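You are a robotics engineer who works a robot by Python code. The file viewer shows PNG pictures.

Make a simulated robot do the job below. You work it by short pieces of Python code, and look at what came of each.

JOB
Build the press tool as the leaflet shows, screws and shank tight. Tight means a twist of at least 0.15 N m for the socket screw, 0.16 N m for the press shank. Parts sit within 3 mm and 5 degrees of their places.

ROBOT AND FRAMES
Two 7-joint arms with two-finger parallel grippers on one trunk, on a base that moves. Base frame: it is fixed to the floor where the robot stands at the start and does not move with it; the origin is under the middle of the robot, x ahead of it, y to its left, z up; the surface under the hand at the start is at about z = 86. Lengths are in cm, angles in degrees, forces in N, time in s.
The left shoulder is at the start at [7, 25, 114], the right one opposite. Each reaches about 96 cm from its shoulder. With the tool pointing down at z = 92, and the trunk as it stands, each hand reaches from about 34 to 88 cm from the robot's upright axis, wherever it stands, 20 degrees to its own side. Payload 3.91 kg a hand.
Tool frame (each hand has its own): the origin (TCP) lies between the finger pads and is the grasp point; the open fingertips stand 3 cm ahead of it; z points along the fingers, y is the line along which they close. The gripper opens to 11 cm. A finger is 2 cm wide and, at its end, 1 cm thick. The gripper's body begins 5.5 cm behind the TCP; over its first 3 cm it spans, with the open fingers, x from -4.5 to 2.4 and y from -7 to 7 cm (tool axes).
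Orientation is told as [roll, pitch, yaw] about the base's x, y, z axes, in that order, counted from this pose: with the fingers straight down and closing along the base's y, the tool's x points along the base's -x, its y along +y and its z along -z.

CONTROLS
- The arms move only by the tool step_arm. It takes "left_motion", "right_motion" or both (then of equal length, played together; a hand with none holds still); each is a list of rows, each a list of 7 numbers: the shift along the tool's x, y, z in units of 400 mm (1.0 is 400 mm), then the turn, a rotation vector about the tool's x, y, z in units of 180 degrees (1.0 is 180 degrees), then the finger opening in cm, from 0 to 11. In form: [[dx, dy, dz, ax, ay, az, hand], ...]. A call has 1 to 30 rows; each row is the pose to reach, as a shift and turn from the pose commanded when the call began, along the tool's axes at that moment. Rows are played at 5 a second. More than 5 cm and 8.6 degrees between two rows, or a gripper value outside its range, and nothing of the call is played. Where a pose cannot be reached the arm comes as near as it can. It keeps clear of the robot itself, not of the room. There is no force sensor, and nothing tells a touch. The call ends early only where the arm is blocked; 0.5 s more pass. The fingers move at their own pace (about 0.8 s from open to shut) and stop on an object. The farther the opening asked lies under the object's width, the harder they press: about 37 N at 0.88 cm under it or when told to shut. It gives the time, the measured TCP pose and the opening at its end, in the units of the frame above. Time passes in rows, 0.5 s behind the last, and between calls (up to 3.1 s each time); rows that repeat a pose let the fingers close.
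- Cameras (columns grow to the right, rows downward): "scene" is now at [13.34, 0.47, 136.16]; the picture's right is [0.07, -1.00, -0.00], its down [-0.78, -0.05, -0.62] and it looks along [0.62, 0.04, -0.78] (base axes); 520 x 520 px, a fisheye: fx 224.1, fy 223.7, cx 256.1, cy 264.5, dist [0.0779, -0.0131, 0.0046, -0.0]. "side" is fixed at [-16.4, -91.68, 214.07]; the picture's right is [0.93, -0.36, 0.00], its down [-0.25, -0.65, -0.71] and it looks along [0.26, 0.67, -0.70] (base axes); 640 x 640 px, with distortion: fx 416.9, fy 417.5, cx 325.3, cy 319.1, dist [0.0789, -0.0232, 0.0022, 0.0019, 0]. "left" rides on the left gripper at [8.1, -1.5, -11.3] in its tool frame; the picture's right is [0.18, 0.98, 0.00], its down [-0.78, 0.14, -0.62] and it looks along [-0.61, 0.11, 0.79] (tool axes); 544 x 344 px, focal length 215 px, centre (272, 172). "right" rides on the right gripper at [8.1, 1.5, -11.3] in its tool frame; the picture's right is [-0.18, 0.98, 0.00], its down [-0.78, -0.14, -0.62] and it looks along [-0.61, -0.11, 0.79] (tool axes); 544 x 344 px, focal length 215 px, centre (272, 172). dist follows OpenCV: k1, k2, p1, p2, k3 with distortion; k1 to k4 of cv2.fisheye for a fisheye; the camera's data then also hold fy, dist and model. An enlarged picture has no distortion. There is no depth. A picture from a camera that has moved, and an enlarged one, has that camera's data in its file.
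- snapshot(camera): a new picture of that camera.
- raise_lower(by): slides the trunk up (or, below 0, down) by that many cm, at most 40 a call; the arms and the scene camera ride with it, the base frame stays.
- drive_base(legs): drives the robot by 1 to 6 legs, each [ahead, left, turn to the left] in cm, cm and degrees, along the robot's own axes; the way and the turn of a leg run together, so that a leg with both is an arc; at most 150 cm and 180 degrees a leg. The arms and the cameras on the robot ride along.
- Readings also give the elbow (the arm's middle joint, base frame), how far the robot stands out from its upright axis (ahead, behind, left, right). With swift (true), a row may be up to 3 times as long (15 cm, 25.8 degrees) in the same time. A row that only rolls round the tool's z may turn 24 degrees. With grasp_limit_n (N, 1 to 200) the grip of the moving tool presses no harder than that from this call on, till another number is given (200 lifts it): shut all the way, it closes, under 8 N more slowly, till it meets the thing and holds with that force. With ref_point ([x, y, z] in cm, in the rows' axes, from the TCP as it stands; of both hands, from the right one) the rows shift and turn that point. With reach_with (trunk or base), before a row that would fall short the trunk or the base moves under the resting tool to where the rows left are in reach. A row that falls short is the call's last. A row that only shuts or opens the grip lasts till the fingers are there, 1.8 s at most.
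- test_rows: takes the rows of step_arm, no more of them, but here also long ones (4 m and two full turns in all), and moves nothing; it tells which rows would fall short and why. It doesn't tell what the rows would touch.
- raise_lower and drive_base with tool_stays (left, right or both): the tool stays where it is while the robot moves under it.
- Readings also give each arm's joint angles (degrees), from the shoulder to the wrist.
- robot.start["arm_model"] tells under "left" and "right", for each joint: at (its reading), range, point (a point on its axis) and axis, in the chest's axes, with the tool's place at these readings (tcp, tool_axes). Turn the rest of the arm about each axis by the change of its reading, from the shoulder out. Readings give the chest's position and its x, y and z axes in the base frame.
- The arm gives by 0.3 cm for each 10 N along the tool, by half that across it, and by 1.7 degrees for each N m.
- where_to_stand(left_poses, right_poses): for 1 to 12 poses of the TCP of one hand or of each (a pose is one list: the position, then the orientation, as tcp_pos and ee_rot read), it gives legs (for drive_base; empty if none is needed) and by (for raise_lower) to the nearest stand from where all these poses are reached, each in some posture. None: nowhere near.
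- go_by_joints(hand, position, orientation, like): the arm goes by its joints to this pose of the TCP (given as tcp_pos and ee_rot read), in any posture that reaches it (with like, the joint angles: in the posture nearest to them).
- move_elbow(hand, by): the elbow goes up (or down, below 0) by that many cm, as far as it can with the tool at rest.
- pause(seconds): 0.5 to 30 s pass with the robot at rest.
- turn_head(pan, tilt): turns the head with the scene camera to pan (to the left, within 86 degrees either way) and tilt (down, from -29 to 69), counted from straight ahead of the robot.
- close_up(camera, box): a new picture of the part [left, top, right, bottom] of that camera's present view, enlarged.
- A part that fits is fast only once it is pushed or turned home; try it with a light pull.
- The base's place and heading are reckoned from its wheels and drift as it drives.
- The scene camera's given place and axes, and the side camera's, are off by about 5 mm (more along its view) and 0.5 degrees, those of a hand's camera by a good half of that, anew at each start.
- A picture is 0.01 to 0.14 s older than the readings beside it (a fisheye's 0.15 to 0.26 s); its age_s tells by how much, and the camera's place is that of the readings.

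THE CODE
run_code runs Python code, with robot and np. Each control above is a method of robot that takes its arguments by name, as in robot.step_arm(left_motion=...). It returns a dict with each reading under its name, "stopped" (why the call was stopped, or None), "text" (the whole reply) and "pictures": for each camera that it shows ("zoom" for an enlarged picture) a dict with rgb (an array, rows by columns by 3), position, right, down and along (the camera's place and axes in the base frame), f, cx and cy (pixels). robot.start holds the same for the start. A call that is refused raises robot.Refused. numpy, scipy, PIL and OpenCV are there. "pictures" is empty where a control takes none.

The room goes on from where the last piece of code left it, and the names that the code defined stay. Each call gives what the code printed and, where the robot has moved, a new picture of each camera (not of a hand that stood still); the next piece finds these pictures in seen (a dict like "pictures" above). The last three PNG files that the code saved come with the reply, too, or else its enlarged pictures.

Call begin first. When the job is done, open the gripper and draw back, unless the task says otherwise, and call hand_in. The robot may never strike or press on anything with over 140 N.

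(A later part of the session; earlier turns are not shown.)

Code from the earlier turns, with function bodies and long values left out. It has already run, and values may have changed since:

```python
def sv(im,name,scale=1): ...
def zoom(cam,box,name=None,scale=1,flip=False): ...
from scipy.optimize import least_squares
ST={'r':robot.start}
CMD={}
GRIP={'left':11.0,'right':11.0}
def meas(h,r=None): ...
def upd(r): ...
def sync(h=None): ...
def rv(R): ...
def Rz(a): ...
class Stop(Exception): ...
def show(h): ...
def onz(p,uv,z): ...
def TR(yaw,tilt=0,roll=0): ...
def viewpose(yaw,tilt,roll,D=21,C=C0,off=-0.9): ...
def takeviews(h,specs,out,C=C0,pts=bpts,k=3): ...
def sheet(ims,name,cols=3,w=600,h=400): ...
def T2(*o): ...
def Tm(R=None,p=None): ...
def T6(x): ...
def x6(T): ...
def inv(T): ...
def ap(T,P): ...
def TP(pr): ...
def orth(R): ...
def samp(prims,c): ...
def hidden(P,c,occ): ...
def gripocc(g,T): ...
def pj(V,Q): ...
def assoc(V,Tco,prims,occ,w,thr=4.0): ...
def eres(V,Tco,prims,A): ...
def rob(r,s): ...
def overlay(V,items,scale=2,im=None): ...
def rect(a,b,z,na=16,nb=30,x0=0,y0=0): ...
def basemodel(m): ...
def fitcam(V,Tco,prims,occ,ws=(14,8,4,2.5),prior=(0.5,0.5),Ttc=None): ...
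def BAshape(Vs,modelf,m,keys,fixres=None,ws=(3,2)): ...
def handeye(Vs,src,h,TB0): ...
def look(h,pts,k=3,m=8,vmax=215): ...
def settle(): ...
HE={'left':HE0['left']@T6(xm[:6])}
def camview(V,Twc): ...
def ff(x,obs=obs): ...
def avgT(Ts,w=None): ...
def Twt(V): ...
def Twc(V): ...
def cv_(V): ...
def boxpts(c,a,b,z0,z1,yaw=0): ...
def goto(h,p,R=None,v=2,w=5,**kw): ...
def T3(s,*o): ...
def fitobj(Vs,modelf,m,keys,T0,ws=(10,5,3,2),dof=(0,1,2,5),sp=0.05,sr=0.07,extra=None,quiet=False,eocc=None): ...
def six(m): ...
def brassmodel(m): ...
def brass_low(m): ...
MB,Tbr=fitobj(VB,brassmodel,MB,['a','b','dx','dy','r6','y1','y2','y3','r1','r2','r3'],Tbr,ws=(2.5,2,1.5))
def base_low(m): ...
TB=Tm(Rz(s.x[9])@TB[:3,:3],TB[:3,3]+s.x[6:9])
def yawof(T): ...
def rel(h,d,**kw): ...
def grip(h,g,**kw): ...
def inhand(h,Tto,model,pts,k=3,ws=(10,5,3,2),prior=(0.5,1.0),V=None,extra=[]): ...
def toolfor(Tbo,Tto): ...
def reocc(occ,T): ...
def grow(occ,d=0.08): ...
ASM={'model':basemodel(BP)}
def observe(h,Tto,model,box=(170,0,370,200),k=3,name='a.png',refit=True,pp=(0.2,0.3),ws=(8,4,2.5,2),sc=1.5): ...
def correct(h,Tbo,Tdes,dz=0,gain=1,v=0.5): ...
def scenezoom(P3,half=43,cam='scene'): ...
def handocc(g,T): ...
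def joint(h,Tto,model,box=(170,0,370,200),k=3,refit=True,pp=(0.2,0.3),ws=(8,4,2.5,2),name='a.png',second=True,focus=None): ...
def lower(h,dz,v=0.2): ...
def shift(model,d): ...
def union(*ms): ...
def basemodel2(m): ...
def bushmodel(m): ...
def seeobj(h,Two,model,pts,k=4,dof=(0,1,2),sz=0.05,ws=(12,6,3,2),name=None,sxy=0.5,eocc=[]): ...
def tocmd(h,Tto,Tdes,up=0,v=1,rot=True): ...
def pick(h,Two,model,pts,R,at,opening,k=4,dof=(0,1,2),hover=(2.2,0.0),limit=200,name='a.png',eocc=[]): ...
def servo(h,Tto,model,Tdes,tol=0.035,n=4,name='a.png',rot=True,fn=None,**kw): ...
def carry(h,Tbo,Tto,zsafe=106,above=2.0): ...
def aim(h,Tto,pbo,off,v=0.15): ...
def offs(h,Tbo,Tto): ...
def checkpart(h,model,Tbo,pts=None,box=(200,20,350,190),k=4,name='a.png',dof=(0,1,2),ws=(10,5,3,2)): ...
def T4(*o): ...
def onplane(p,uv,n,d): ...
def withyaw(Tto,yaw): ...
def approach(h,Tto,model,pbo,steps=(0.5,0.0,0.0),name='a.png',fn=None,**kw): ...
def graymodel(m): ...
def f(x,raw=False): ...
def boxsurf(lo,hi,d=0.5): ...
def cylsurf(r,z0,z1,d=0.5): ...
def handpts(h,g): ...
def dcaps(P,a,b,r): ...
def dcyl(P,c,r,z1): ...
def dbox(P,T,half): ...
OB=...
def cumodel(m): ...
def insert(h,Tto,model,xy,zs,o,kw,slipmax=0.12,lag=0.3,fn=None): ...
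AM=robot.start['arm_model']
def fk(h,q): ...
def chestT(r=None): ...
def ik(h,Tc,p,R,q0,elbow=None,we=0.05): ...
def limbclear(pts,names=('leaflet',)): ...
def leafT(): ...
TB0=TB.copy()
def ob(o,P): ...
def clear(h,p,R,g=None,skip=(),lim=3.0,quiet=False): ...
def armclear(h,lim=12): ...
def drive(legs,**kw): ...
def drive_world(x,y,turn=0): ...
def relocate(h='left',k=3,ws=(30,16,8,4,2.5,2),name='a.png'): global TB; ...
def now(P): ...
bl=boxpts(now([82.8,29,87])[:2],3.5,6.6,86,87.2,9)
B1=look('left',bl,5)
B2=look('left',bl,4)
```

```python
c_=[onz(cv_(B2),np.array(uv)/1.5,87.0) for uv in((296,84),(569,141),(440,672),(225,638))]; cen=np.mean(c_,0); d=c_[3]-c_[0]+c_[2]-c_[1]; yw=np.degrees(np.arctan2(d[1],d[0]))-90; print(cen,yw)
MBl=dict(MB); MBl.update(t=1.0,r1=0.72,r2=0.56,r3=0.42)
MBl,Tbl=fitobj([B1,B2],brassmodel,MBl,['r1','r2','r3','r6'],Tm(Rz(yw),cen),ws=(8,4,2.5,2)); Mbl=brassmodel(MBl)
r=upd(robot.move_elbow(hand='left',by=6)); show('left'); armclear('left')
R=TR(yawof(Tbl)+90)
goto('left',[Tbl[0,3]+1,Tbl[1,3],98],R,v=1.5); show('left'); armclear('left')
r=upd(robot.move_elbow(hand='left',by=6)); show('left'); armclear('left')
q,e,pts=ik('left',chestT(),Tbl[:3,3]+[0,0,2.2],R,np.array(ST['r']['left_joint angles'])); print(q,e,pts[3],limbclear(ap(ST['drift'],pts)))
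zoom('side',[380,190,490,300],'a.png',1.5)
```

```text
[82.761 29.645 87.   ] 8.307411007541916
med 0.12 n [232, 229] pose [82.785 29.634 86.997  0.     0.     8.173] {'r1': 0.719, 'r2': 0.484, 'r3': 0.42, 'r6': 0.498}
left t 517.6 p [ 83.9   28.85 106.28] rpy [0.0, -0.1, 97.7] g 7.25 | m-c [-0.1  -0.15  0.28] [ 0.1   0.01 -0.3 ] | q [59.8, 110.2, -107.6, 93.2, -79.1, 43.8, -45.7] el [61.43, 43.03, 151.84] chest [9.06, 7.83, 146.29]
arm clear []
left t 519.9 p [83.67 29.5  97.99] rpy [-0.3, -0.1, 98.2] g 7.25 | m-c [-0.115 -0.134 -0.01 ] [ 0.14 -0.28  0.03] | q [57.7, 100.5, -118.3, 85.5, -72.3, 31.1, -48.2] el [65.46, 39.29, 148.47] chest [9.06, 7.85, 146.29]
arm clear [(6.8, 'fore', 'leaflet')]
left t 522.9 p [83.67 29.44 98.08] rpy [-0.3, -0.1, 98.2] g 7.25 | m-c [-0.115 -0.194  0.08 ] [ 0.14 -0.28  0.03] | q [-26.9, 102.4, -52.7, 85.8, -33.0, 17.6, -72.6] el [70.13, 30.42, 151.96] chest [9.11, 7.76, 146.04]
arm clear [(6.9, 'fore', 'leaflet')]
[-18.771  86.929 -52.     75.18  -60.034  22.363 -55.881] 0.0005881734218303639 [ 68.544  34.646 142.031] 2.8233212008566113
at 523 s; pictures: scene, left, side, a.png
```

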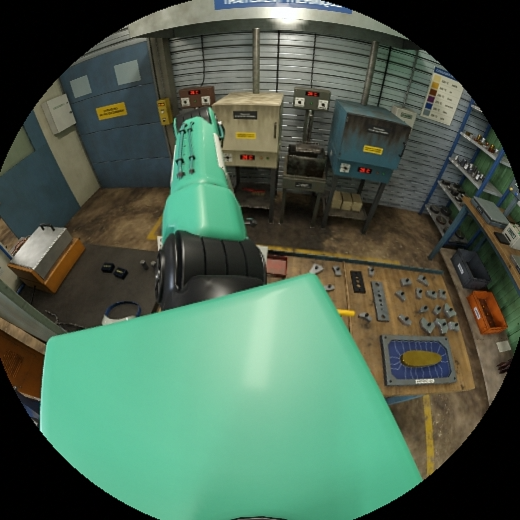

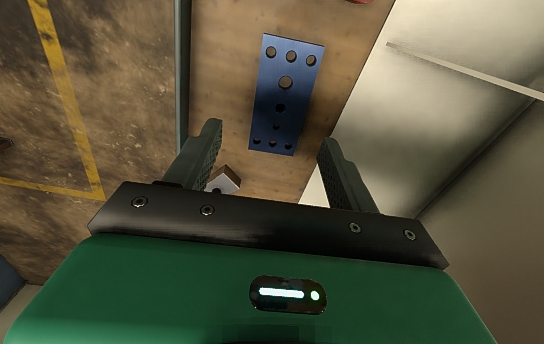

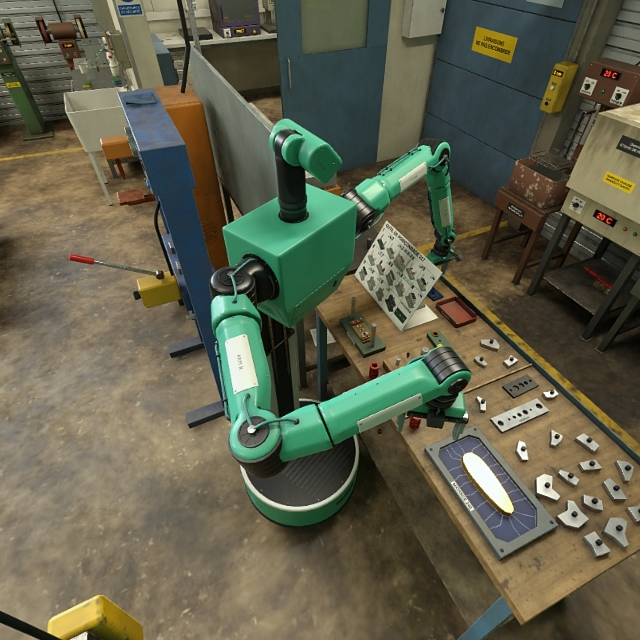

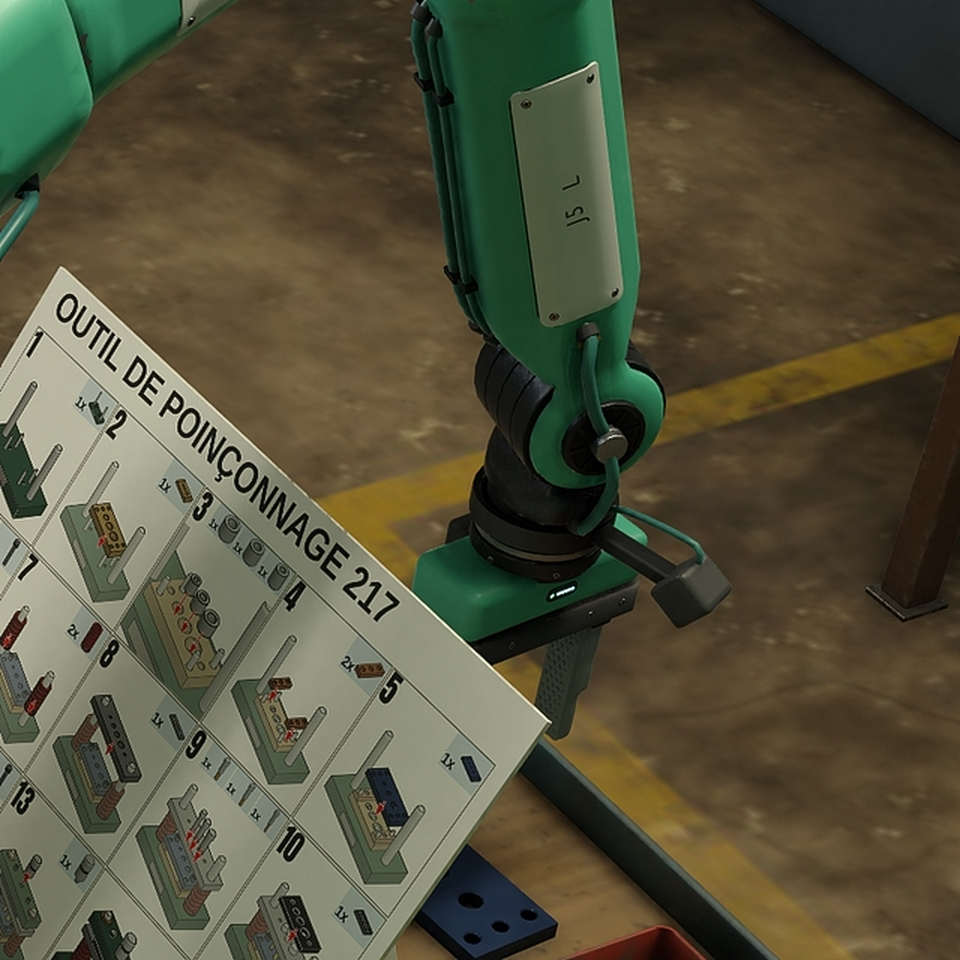

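```python
MBl['r2']=0.56; Mbl=brassmodel(MBl)
for z in (96,94,92.2):
    goto('left',[Tbl[0,3]+(0.5 if z>95 else 0.1),Tbl[1,3]+0.15,z],R,v=1); settle(); show('left')
    if armclear('left')<2: raise Stop('near')
plp=boxpts((0,0),3,6,-1.2,0)
Tto=seeobj('left',Tbl,Mbl,plp,3,dof=(0,1,2,5),name='b.png'); print(Tto[:3,3])
Tdes=Tm(R.T@Tbl[:3,:3],[0,0,2.22])
tocmd('left',Tto,Tdes,1.0,v=0.7); show('left')
if armclear('left')>1.8:
    Tto=seeobj('left',Tbl,Mbl,plp,3,dof=(0,1,2,5)); tocmd('left',Tto,Tdes,0,v=0.5); show('left'); armclear('left')
    Tto=seeobj('left',Tbl,Mbl,plp,3,dof=(0,1,2,5),name='b.png'); print(Tto[:3,3],rv(Tto[:3,:3]@Tdes[:3,:3].T))
zoom('side',[380,200,490,310],'a.png',1.5)
```

```text
left t 524.4 p [83.22 29.7  96.13] rpy [-0.3, -0.1, 98.2] g 7.25 | m-c [-0.065 -0.084  0.13 ] [ 0.14 -0.28  0.03] | q [-29.7, 99.8, -49.6, 84.2, -36.5, 17.1, -70.2] el [70.1, 31.04, 149.97] chest [9.1, 7.79, 146.04]
arm clear [(5.8, 'fore', 'leaflet')]
left t 526.0 p [82.78 29.63 94.14] rpy [-0.3, -0.1, 98.3] g 7.25 | m-c [-0.105 -0.154  0.14 ] [ 0.14 -0.28  0.13] | q [-33.4, 97.0, -44.9, 82.8, -42.3, 16.9, -65.9] el [70.17, 32.04, 148.11] chest [9.1, 7.79, 146.04]
arm clear [(4.7, 'fore', 'leaflet')]
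left t 527.9 p [82.76 29.88 92.54] rpy [-0.4, 0.0, 98.2] g 7.25 | m-c [-0.125  0.096  0.34 ] [ 0.06 -0.4   0.03] | q [-35.4, 93.7, -40.8, 80.3, -48.6, 18.2, -61.9] el [69.66, 33.11, 146.12] chest [9.1, 7.79, 146.04]
arm clear [(4.1, 'fore', 'leaflet')]
see: med 0.17 n 228 shift [-0.002  0.079  0.015 -0.005]
[0.209 0.058 5.449]
left t 529.7 p [82.8  29.59 90.24] rpy [0.3, -0.2, 98.2] g 7.25 | m-c [-0.072  0.016  0.269] [ 0.28 -0.06  0.11] | q [-34.2, 88.4, -37.2, 76.8, -58.6, 22.0, -56.5] el [68.32, 34.6, 143.44] chest [9.1, 7.8, 146.04]
arm clear [(3.3, 'fore', 'leaflet')]
see: med 0.17 n 203 shift [0.017 0.007 0.045 0.003]
left t 531.0 p [82.64 29.67 89.18] rpy [-0.1, 0.2, 98.2] g 7.25 | m-c [-0.254  0.061  0.148] [ 0.07 -0.2   0.14] | q [-33.1, 86.5, -36.9, 75.7, -61.4, 22.3, -55.4] el [68.18, 35.04, 142.2] chest [9.1, 7.81, 146.04]
arm clear [(2.6, 'fore', 'leaflet')]
see: med 0.17 n 167 shift [-0.008  0.067  0.054  0.015]
[-0.024 -0.099  2.191] [-0.135 -0.156  0.008]
at 531 s; pictures: scene, left, side, b.png, a.png
```

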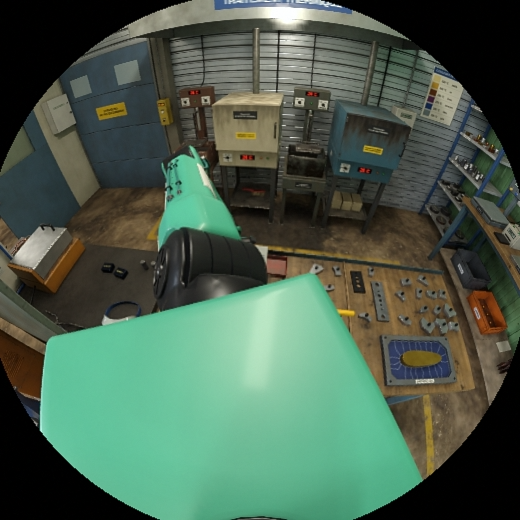

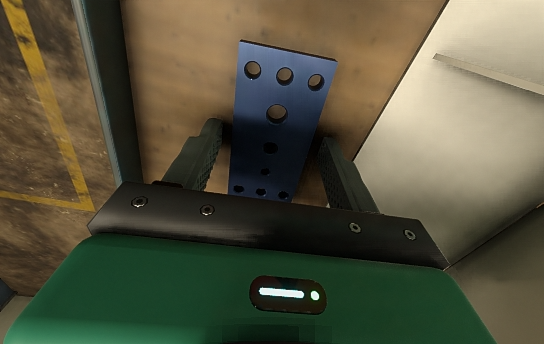

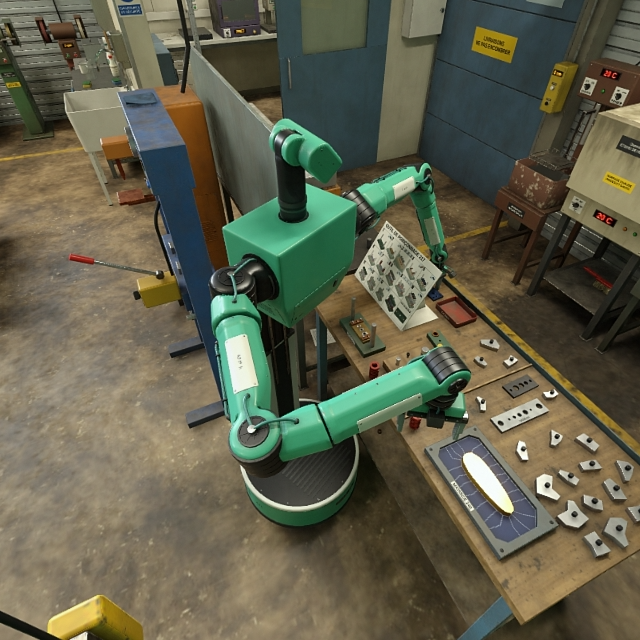

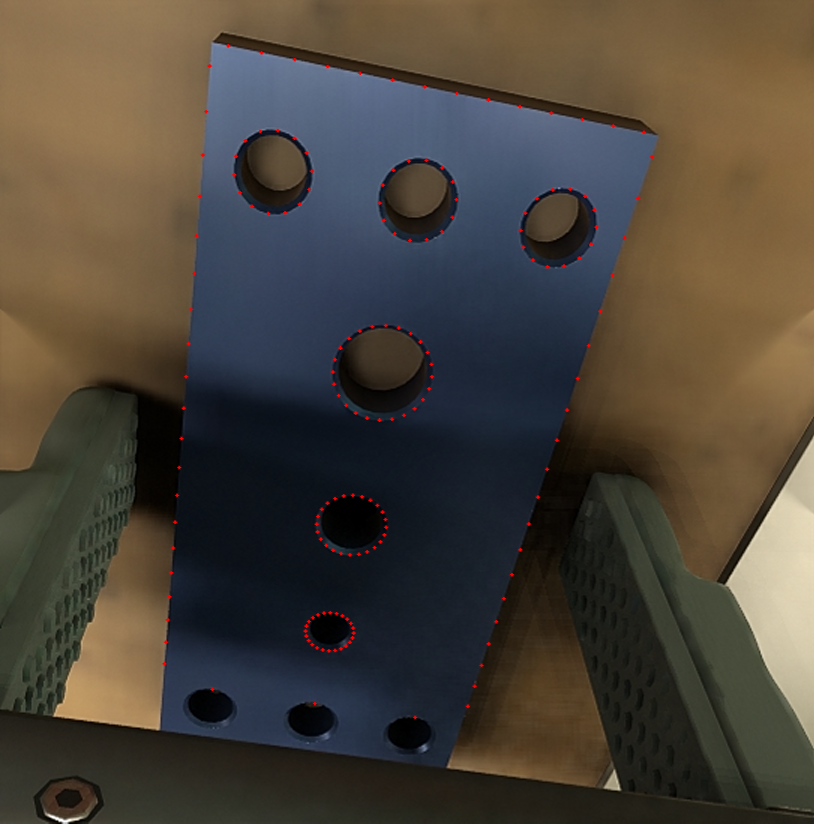

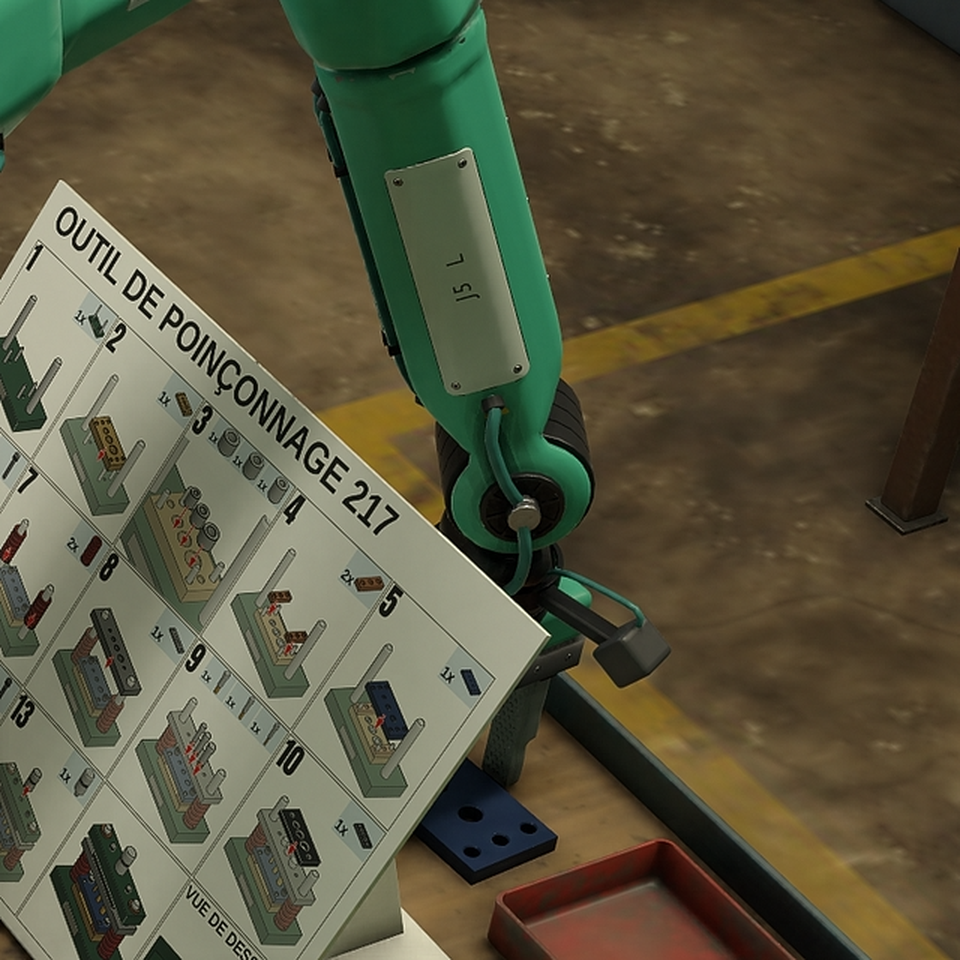

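```python
print(grip('left',0)); Tto[1,3]=0
rel('left',[0.3,0,1.5],v=0.7); rel('left',[0.7,0,2],v=1); settle(); armclear('left')
Tto,V=inhand('left',Tto,Mbl,plp,k=3,prior=(0.3,1.0),ws=(8,4,2)); print(Tto[:3,3],rv(Tto[:3,:3]@Tdes[:3,:3].T))
rel('left',[1,0,6],v=1.5); show('left'); armclear('left')
rel('left',[0,0,8],v=1.5); show('left')
r=upd(robot.move_elbow(hand='left',by=-10)); show('left'); armclear('left')
```

```text
5.58
arm clear [(5.2, 'fore', 'leaflet')]
in hand: med 0.18 n 160 change [ 0.007 -0.011 -0.045  0.102 -0.334 -0.066]
[-0.014 -0.007  2.236] [ 0.199 -0.258  0.074]
left t 536.4 p [85.   29.61 98.69] rpy [0.1, 0.2, 98.0] g 5.58 | m-c [0.106 0.001 0.158] [ 0.04  0.   -0.06] | q [-29.5, 103.2, -50.8, 83.9, -26.7, 19.6, -78.2] el [70.38, 30.06, 152.03] chest [9.17, 7.82, 146.13]
arm clear [(8.5, 'fore', 'leaflet')]
left t 538.0 p [ 84.82  29.55 106.93] rpy [0.1, 0.2, 98.0] g 5.58 | m-c [-0.074 -0.059  0.398] [ 0.04  0.   -0.06] | q [-17.2, 113.5, -63.2, 91.6, -19.6, 22.1, -83.3] el [68.79, 28.92, 159.6] chest [9.15, 7.85, 146.13]
left t 541.1 p [ 84.76  29.6  106.83] rpy [0.1, 0.1, 98.2] g 5.58 | m-c [-0.134 -0.009  0.298] [0.14 0.02 0.14] | q [70.1, 111.9, -112.1, 91.7, -81.8, 49.3, -46.7] el [60.1, 44.42, 149.76] chest [9.22, 7.84, 146.01]
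arm clear []
at 541 s; pictures: scene, left, side, 1083_zoom.png, 1084_zoom.png
```

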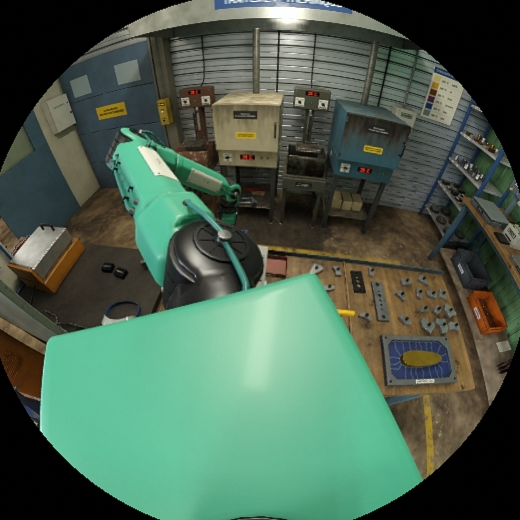

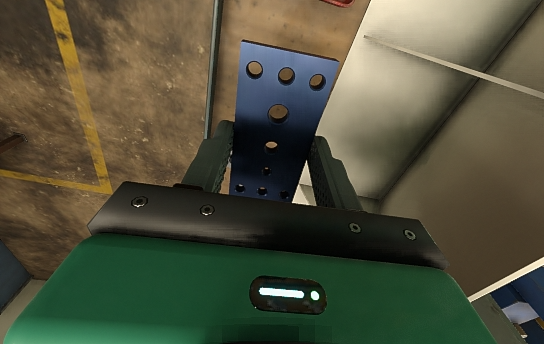

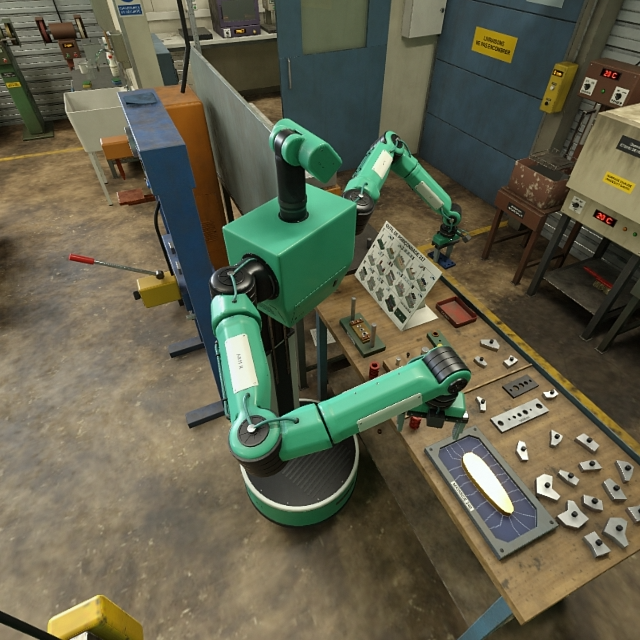

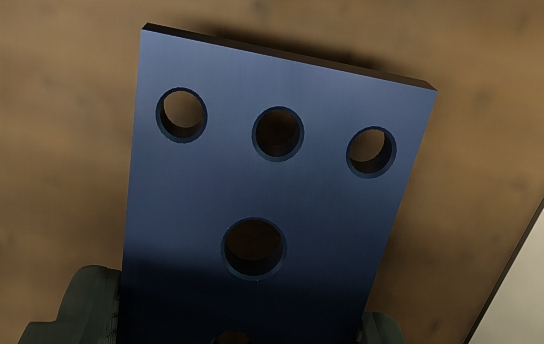

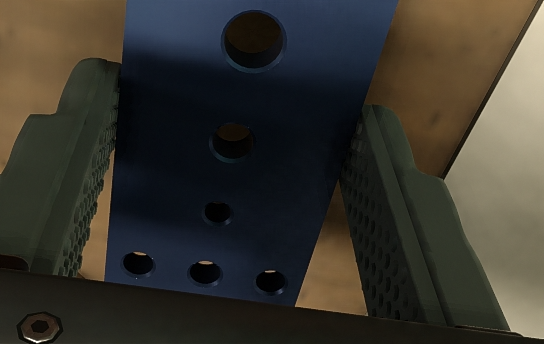

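```python
goto('left',[84,29,124]); goto('left',[76,5,128],TR(80)); goto('left',[68,-28,135],TR(33)); show('left')
drive_world(0,8.5); drive([[0,0,30]]); armclear('left'); drive_world(0,-23.5); 
drive([[0,0,float(-ST['r']['robot x, y, heading'][2])]]); armclear('left')
upd(robot.turn_head(pan=30,tilt=52))
goto('left',[50,10,132],TR(93)); goto('right',[48,-55,132],TR(-60))
upd(robot.raise_lower(by=-19)); sync(); show('left'); show('right'); print(ST['r']['robot x, y, heading'])
```

```text
left t 551.5 p [ 67.55 -28.14 134.88] rpy [-0.4, -0.1, 33.0] g 5.58 | m-c [-0.45 -0.14 -0.12] [-0.28 -0.3  -0.  ] | q [87.8, 53.1, -74.2, 96.6, -90.1, 103.8, -43.9] el [73.41, 8.03, 144.91] chest [9.09, 7.48, 145.72]
robot [0.39, 8.65, -59.8] L [58.55, -27.93, 135.19] [64.78, 8.13, 145.24] R [14.5, -52.48, 132.0] [-21.75, -49.85, 144.01]
robot [0.05, 8.1, -30.0] L [69.25, 6.32, 134.99] [56.4, 40.4, 145.34] R [43.24, -36.99, 131.96] [10.08, -53.12, 143.99]
arm clear []
robot [0.46, -23.56, -30.1] L [69.36, -26.14, 134.86] [56.07, 7.81, 145.18] R [43.24, -69.39, 131.89] [9.97, -85.65, 143.9]
robot [0.27, -23.63, -0.4] L [61.03, 8.94, 134.97] [32.48, 31.85, 145.29] R [60.36, -41.65, 131.88] [39.91, -72.19, 144.12]
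arm clear []
left t 568.9 p [ 50.    10.2  113.17] rpy [-0.1, -0.1, 92.9] g 5.58 | m-c [0. 0. 0.] [0. 0. 0.] | q [84.5, 66.1, -74.0, 117.3, -87.3, 100.6, -36.0] el [25.29, 36.9, 125.25] chest [0.7, -23.8, 126.54]
right t 568.9 p [ 48.06 -54.89 113.11] rpy [0.1, -0.2, -60.2] g 11.02 | m-c [0. 0. 0.] [0. 0. 0.] | q [84.3, 65.1, -73.7, 121.9, -86.6, 100.6, -63.1] el [25.9, -84.15, 125.04] chest [0.7, -23.8, 126.54]
[0.27, -23.63, -0.4]
at 569 s; pictures: scene, right, left, side
```

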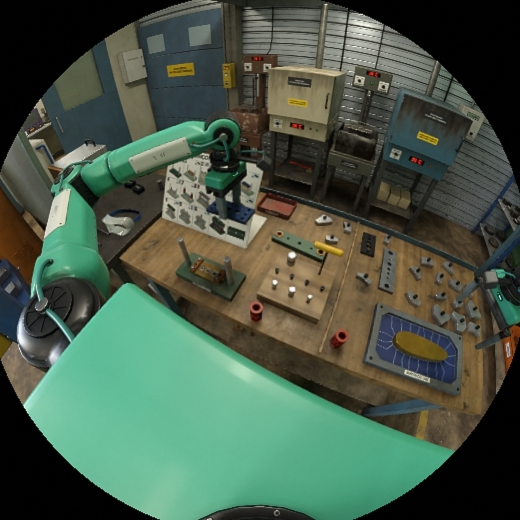

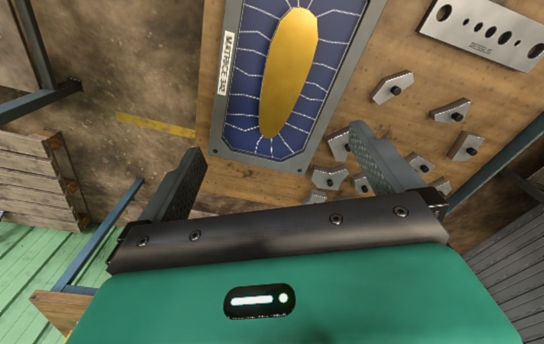

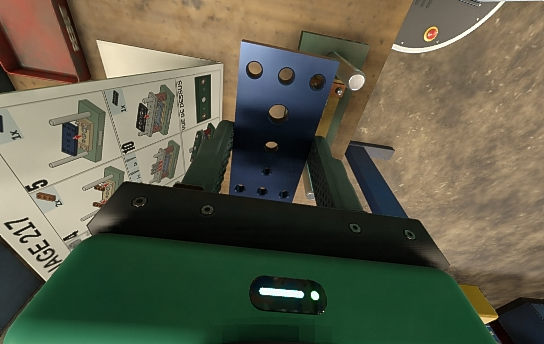

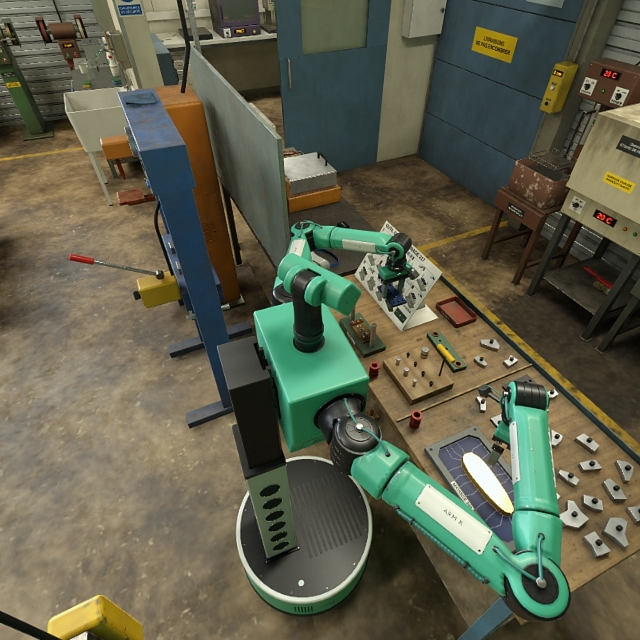

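```python
def relocate(h='left',k=3,ws=(30,16,8,4,2.5,2),name='a.png',held=None):
    global TB
    V=look(h,ap(TB,boxpts((0,0),7,13,-2.5,3)),k,m=10); bm=ASM['model']; W=inv(Twc(V)); y=np.zeros(4)
    def un(y): return TB@Tm(Rz(y[3]),y[:3])
    for w in ws:
        T=W@un(y); oc=bm[1]+gripocc(V['g'],HE[h]@T)+(reocc(grow(held[1][1],0.3),inv(held[0])@HE[h]@T) if held else []); A=assoc(V,T,bm[0],oc,w)
        y=least_squares(lambda y:np.r_[rob(eres(V,W@un(y),bm[0],A),max(w/4,0.5))*A['wt'],y/[2,2,0.1,2]],y).x
    T=W@un(y); e=np.median(abs(eres(V,T,bm[0],A))); print('relocate med %.2f n %d'%(e,len(A['k'])),y)
    if name: sv(overlay(V,[(T,bm[0],oc)],1.5),name)
    if e<0.6:
        TB=un(y); ST['drift']=TB0@inv(TB); print('TB',x6(TB),'drift',x6(ST['drift']))
    return V
goto('left',[53,13,108],TR(93)); settle()
V=relocate(held=(Tto,Mbl))
goto('left',[48,15,111],TR(3,0)); settle()
V=relocate(held=(Tto,Mbl),name='b.png',ws=(8,4,2.5,2))
```

```text
relocate med 0.24 n 551 [ 0.07  -0.366  0.004 -0.195]
TB [41.342 14.913 88.493  0.     0.     3.703] drift [-0.016  0.082 -0.034  0.     0.    -0.204]
relocate med 0.36 n 485 [0.029 0.029 0.11  0.007]
TB [41.37  14.944 88.603  0.     0.     3.71 ] drift [-0.045  0.056 -0.144  0.     0.    -0.211]
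at 576 s; pictures: scene, left, side, a.png, b.png
```

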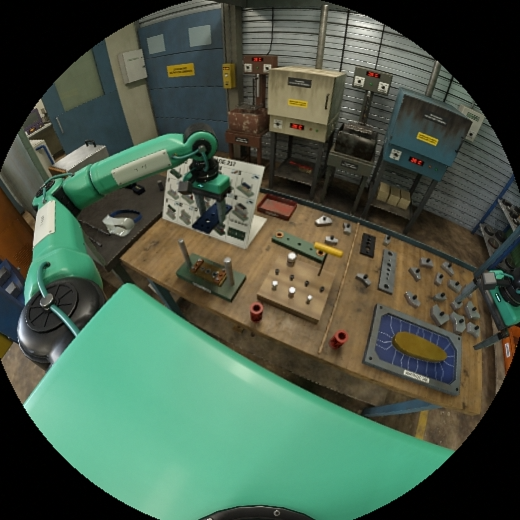

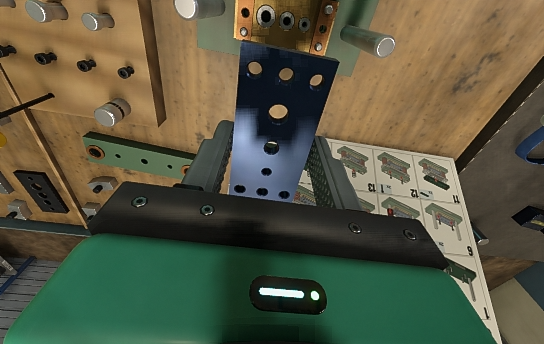

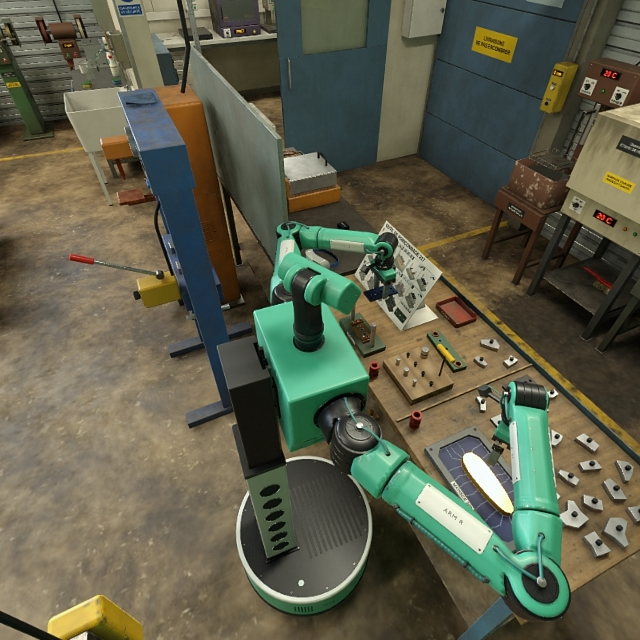

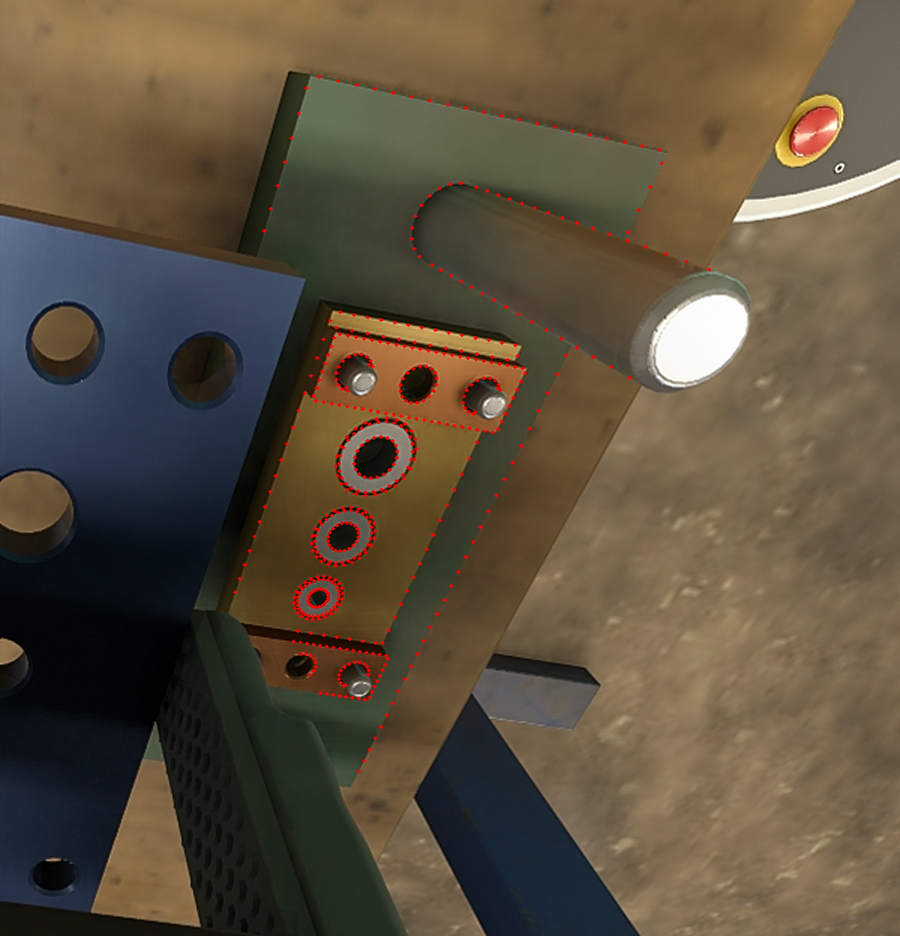

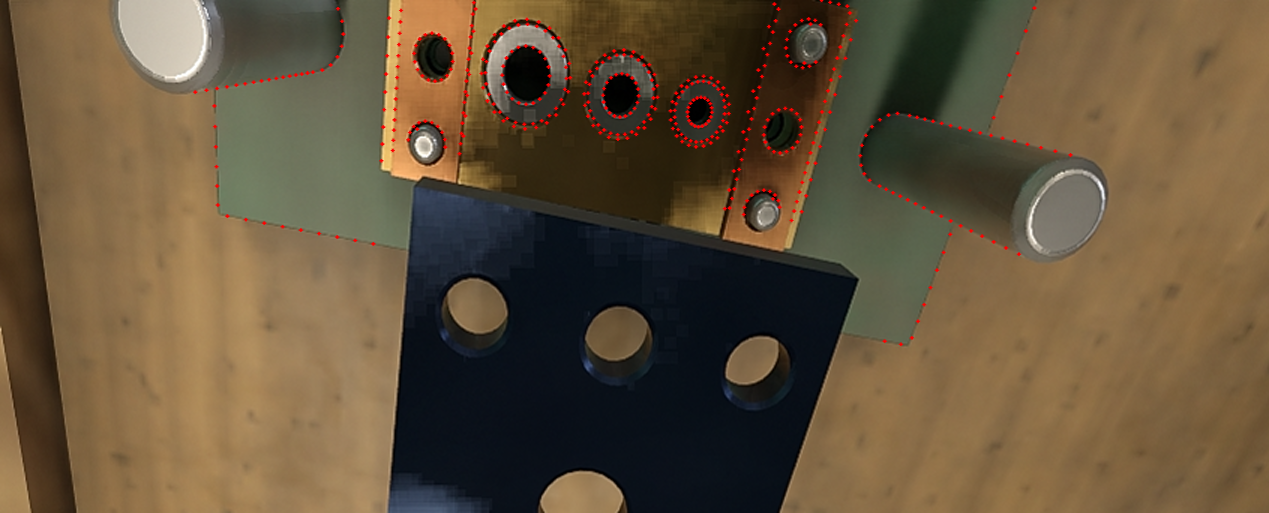

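```python
TB=Tm(Rz(3.705),[41.355,14.93,88.47]); ST['drift']=TB0@inv(TB); ST.pop('scorr',None)
goto('left',[46,15,110],TR(93))
Td=Tm(p=[0,0,3.08+1.0+0.2])
carry('left',Td,Tto,zsafe=108,above=1.5)
Tbo,Tto=joint('left',Tto,Mbl,name=None)
correct('left',Tbo,Tm(p=[0,0,5.0]),v=0.5)
Tbo,Tto,o=approach('left',Tto,Mbl,Td[:3,3],(0.3,0.0),fn=joint); print(o)
```

```text
left t 583.4 p [41.05 15.04 96.37] rpy [0.1, 0.4, 94.1] g 5.58 | m-c [-0.306  0.113 -0.116] [-0.13 -0.11  0.32] | q [60.2, 80.4, -78.2, 126.8, -104.4, 78.5, -38.9] el [14.78, 40.16, 123.59] chest [0.65, -23.7, 127.19]
part 0.19/165 base 0.17/57 slip [-0.    -0.005 -0.007 -0.098  0.058  0.014] | in base [-0.172  0.106  5.748 -0.225 -0.028  0.273] | vis-cmd [-0.183  0.105 -0.025]
JOINT scene base 0.31/225 part 0.32/110 | in base [-0.171  0.106  5.723 -0.23  -0.036  0.258] | vis-cmd [-0.181  0.105 -0.05 ] vis-meas [0.004 0.001 0.035]
part 0.22/163 base 0.21/53 slip [ 0.    -0.     0.002 -0.019  0.048  0.002] | in base [ 0.072 -0.092  4.931 -0.244  0.09  -0.24 ] | vis-cmd [-0.103  0.027 -0.12 ]
JOINT scene base 0.28/205 part 0.33/107 | in base [ 0.071 -0.094  4.912 -0.262  0.084 -0.235] | vis-cmd [-0.103  0.027 -0.139] vis-meas [ 0.008  0.03  -0.087]
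part 0.18/162 base 0.15/54 slip [-0.     0.     0.     0.001  0.009  0.005] | in base [-0.041 -0.056  4.592 -0.284  0.129 -0.266] | vis-cmd [-0.139 -0.031 -0.128]
JOINT scene base 0.20/173 part 0.29/111 | in base [-0.042 -0.057  4.585 -0.29   0.126 -0.257] | vis-cmd [-0.14  -0.032 -0.135] vis-meas [ 0.065  0.061 -0.027]
part 0.21/163 base 0.32/67 slip [-0.001 -0.     0.001  0.002  0.015  0.01 ] | in base [ 0.017  0.085  4.257 -0.233  0.094 -0.244] | vis-cmd [-0.117  0.072 -0.161]
JOINT scene base 0.26/171 part 0.31/109 | in base [ 0.017  0.085  4.249 -0.231  0.091 -0.247] | vis-cmd [-0.117  0.072 -0.169] vis-meas [ 0.014 -0.018  0.041]
[-0.119  0.015 -0.153]
at 587 s; pictures: scene, left, side, a.png
```

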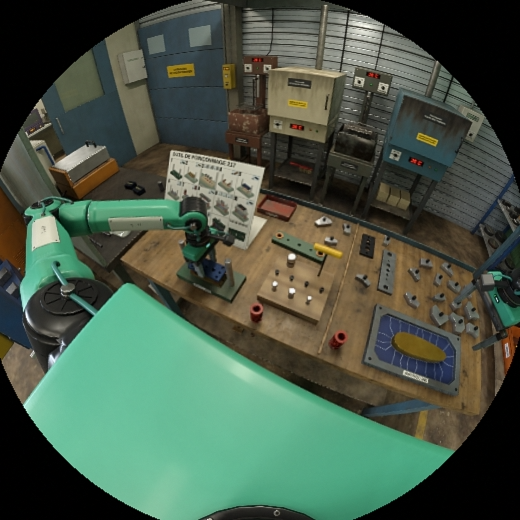

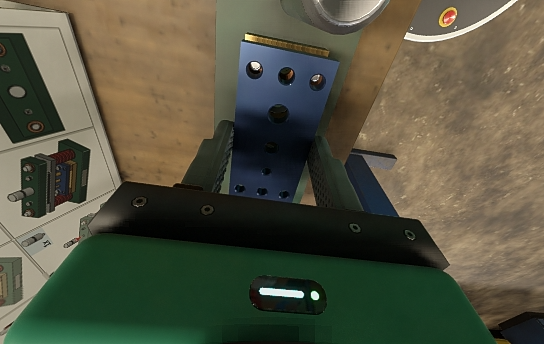

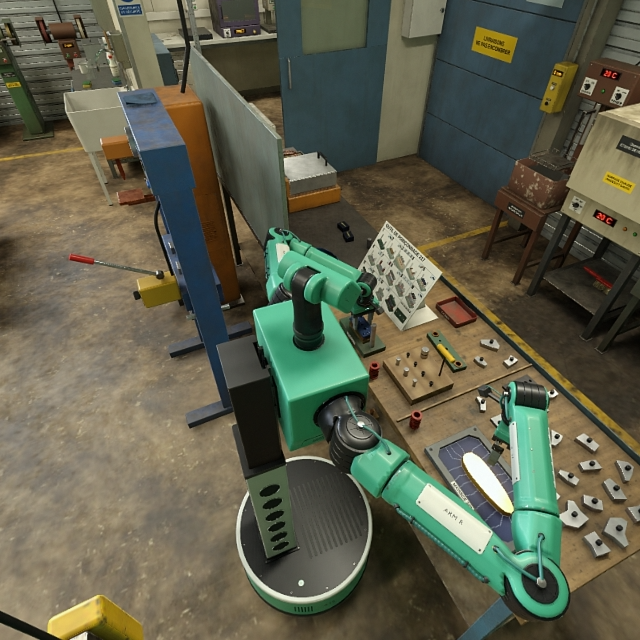

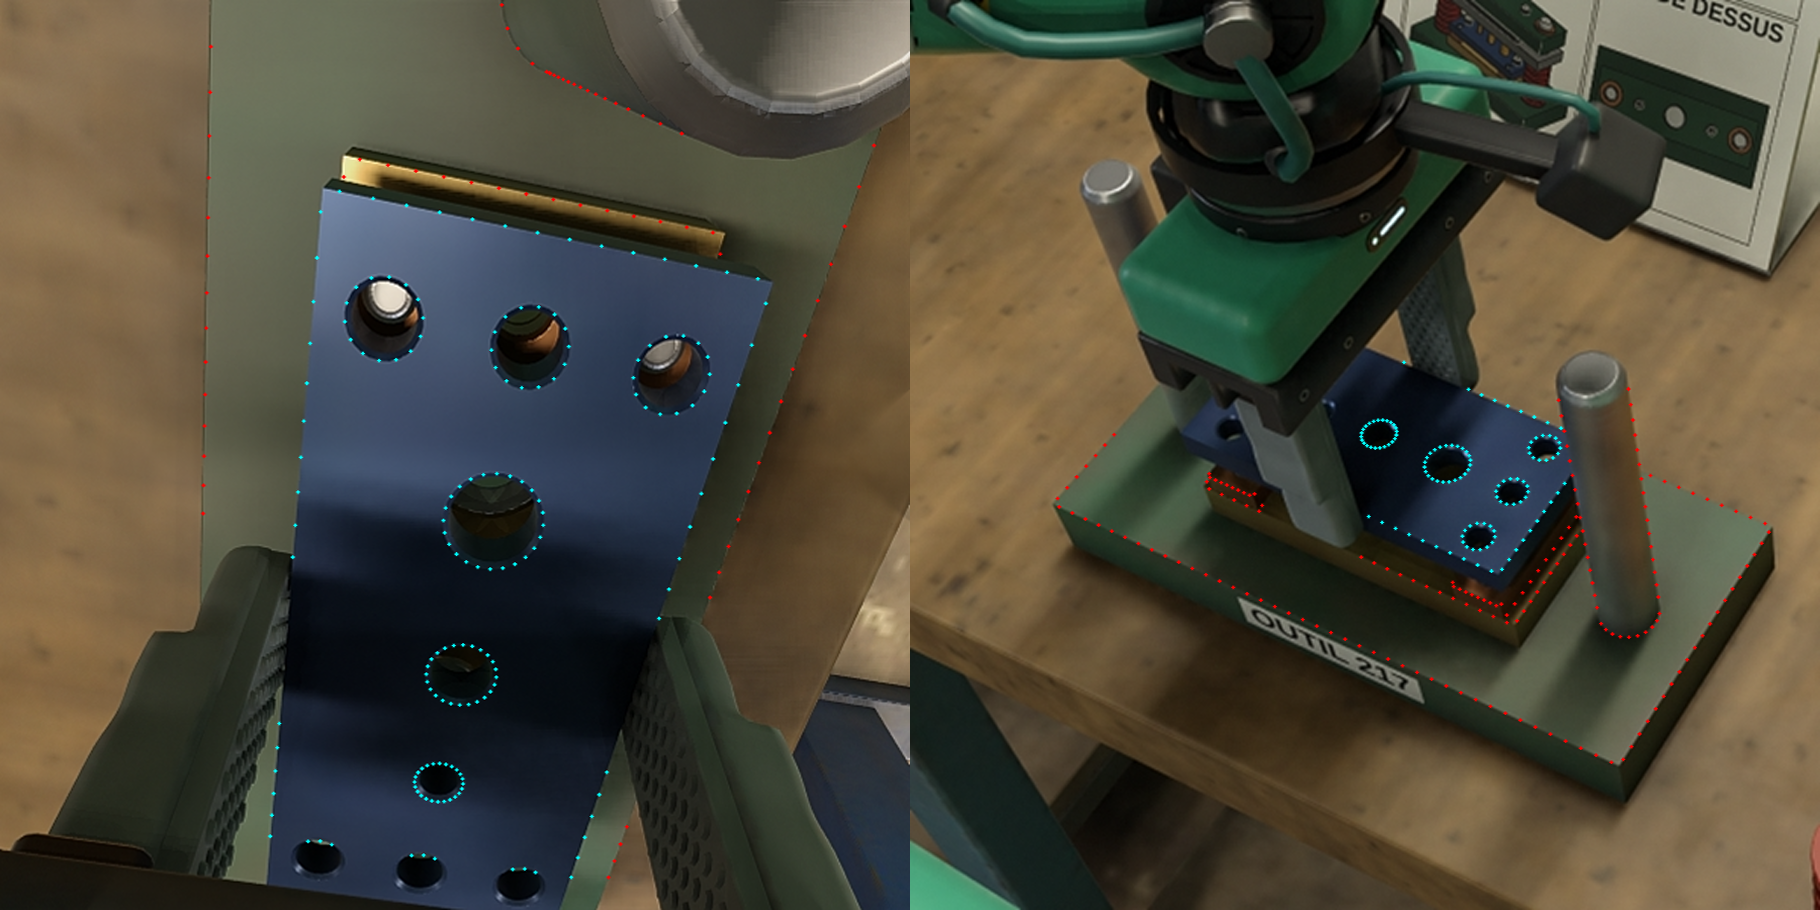

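```python
Tbo,Tto,ok=insert('left',Tto,Mbl,(0,0),(3.6,3.25),[-0.12,0.03,-0.15],dict(),fn=joint); show('left')
if ok:
    lower('left',0.35); Tbo,Tto=joint('left',Tto,Mbl)
```

```text
part 0.14/163 base 0.16/45 slip [ 0.001 -0.001 -0.007 -0.088 -0.006 -0.01 ] | in base [-0.008 -0.03   3.613 -0.147  0.054 -0.146] | vis-cmd [-0.131  0.007 -0.13 ]
JOINT scene base 0.14/141 part 0.25/110 | in base [-0.007 -0.032  3.609 -0.161  0.063 -0.138] | vis-cmd [-0.13   0.005 -0.134] vis-meas [ 0.074  0.11  -0.01 ]
part 0.21/164 base 0.20/40 slip [ 0.    -0.     0.004  0.05   0.011 -0.002] | in base [ 0.021 -0.026  3.271 -0.035  0.061 -0.136] | vis-cmd [-0.102  0.01  -0.125]
JOINT scene base 0.14/140 part 0.32/115 | in base [ 0.024 -0.029  3.261 -0.059  0.072 -0.138] | vis-cmd [-0.099  0.008 -0.136] vis-meas [ 0.096  0.005 -0.03 ]
left t 589.6 p [41.27 14.95 94.01] rpy [0.1, 0.1, 93.6] g 5.58 | m-c [-0.208  0.057 -0.099] [-0.06 -0.14  0.08] | q [57.9, 78.9, -79.5, 125.1, -107.2, 76.4, -38.8] el [15.43, 40.03, 122.42] chest [0.64, -23.78, 127.11]
m-c [-0.208  0.047  0.221] g 5.58
part 0.17/161 base 0.16/47 slip [-0.001  0.    -0.002  0.001  0.008 -0.001] | in base [ 0.032 -0.038  3.229 -0.012 -0.142 -0.077] | vis-cmd [-0.098 -0.003  0.184]
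JOINT scene base 0.17/138 part 0.41/112 | in base [ 0.033 -0.038  3.225 -0.008 -0.137 -0.077] | vis-cmd [-0.097 -0.003  0.18 ] vis-meas [0.03  0.061 0.019]
at 591 s; pictures: scene, left, side, a.png
```

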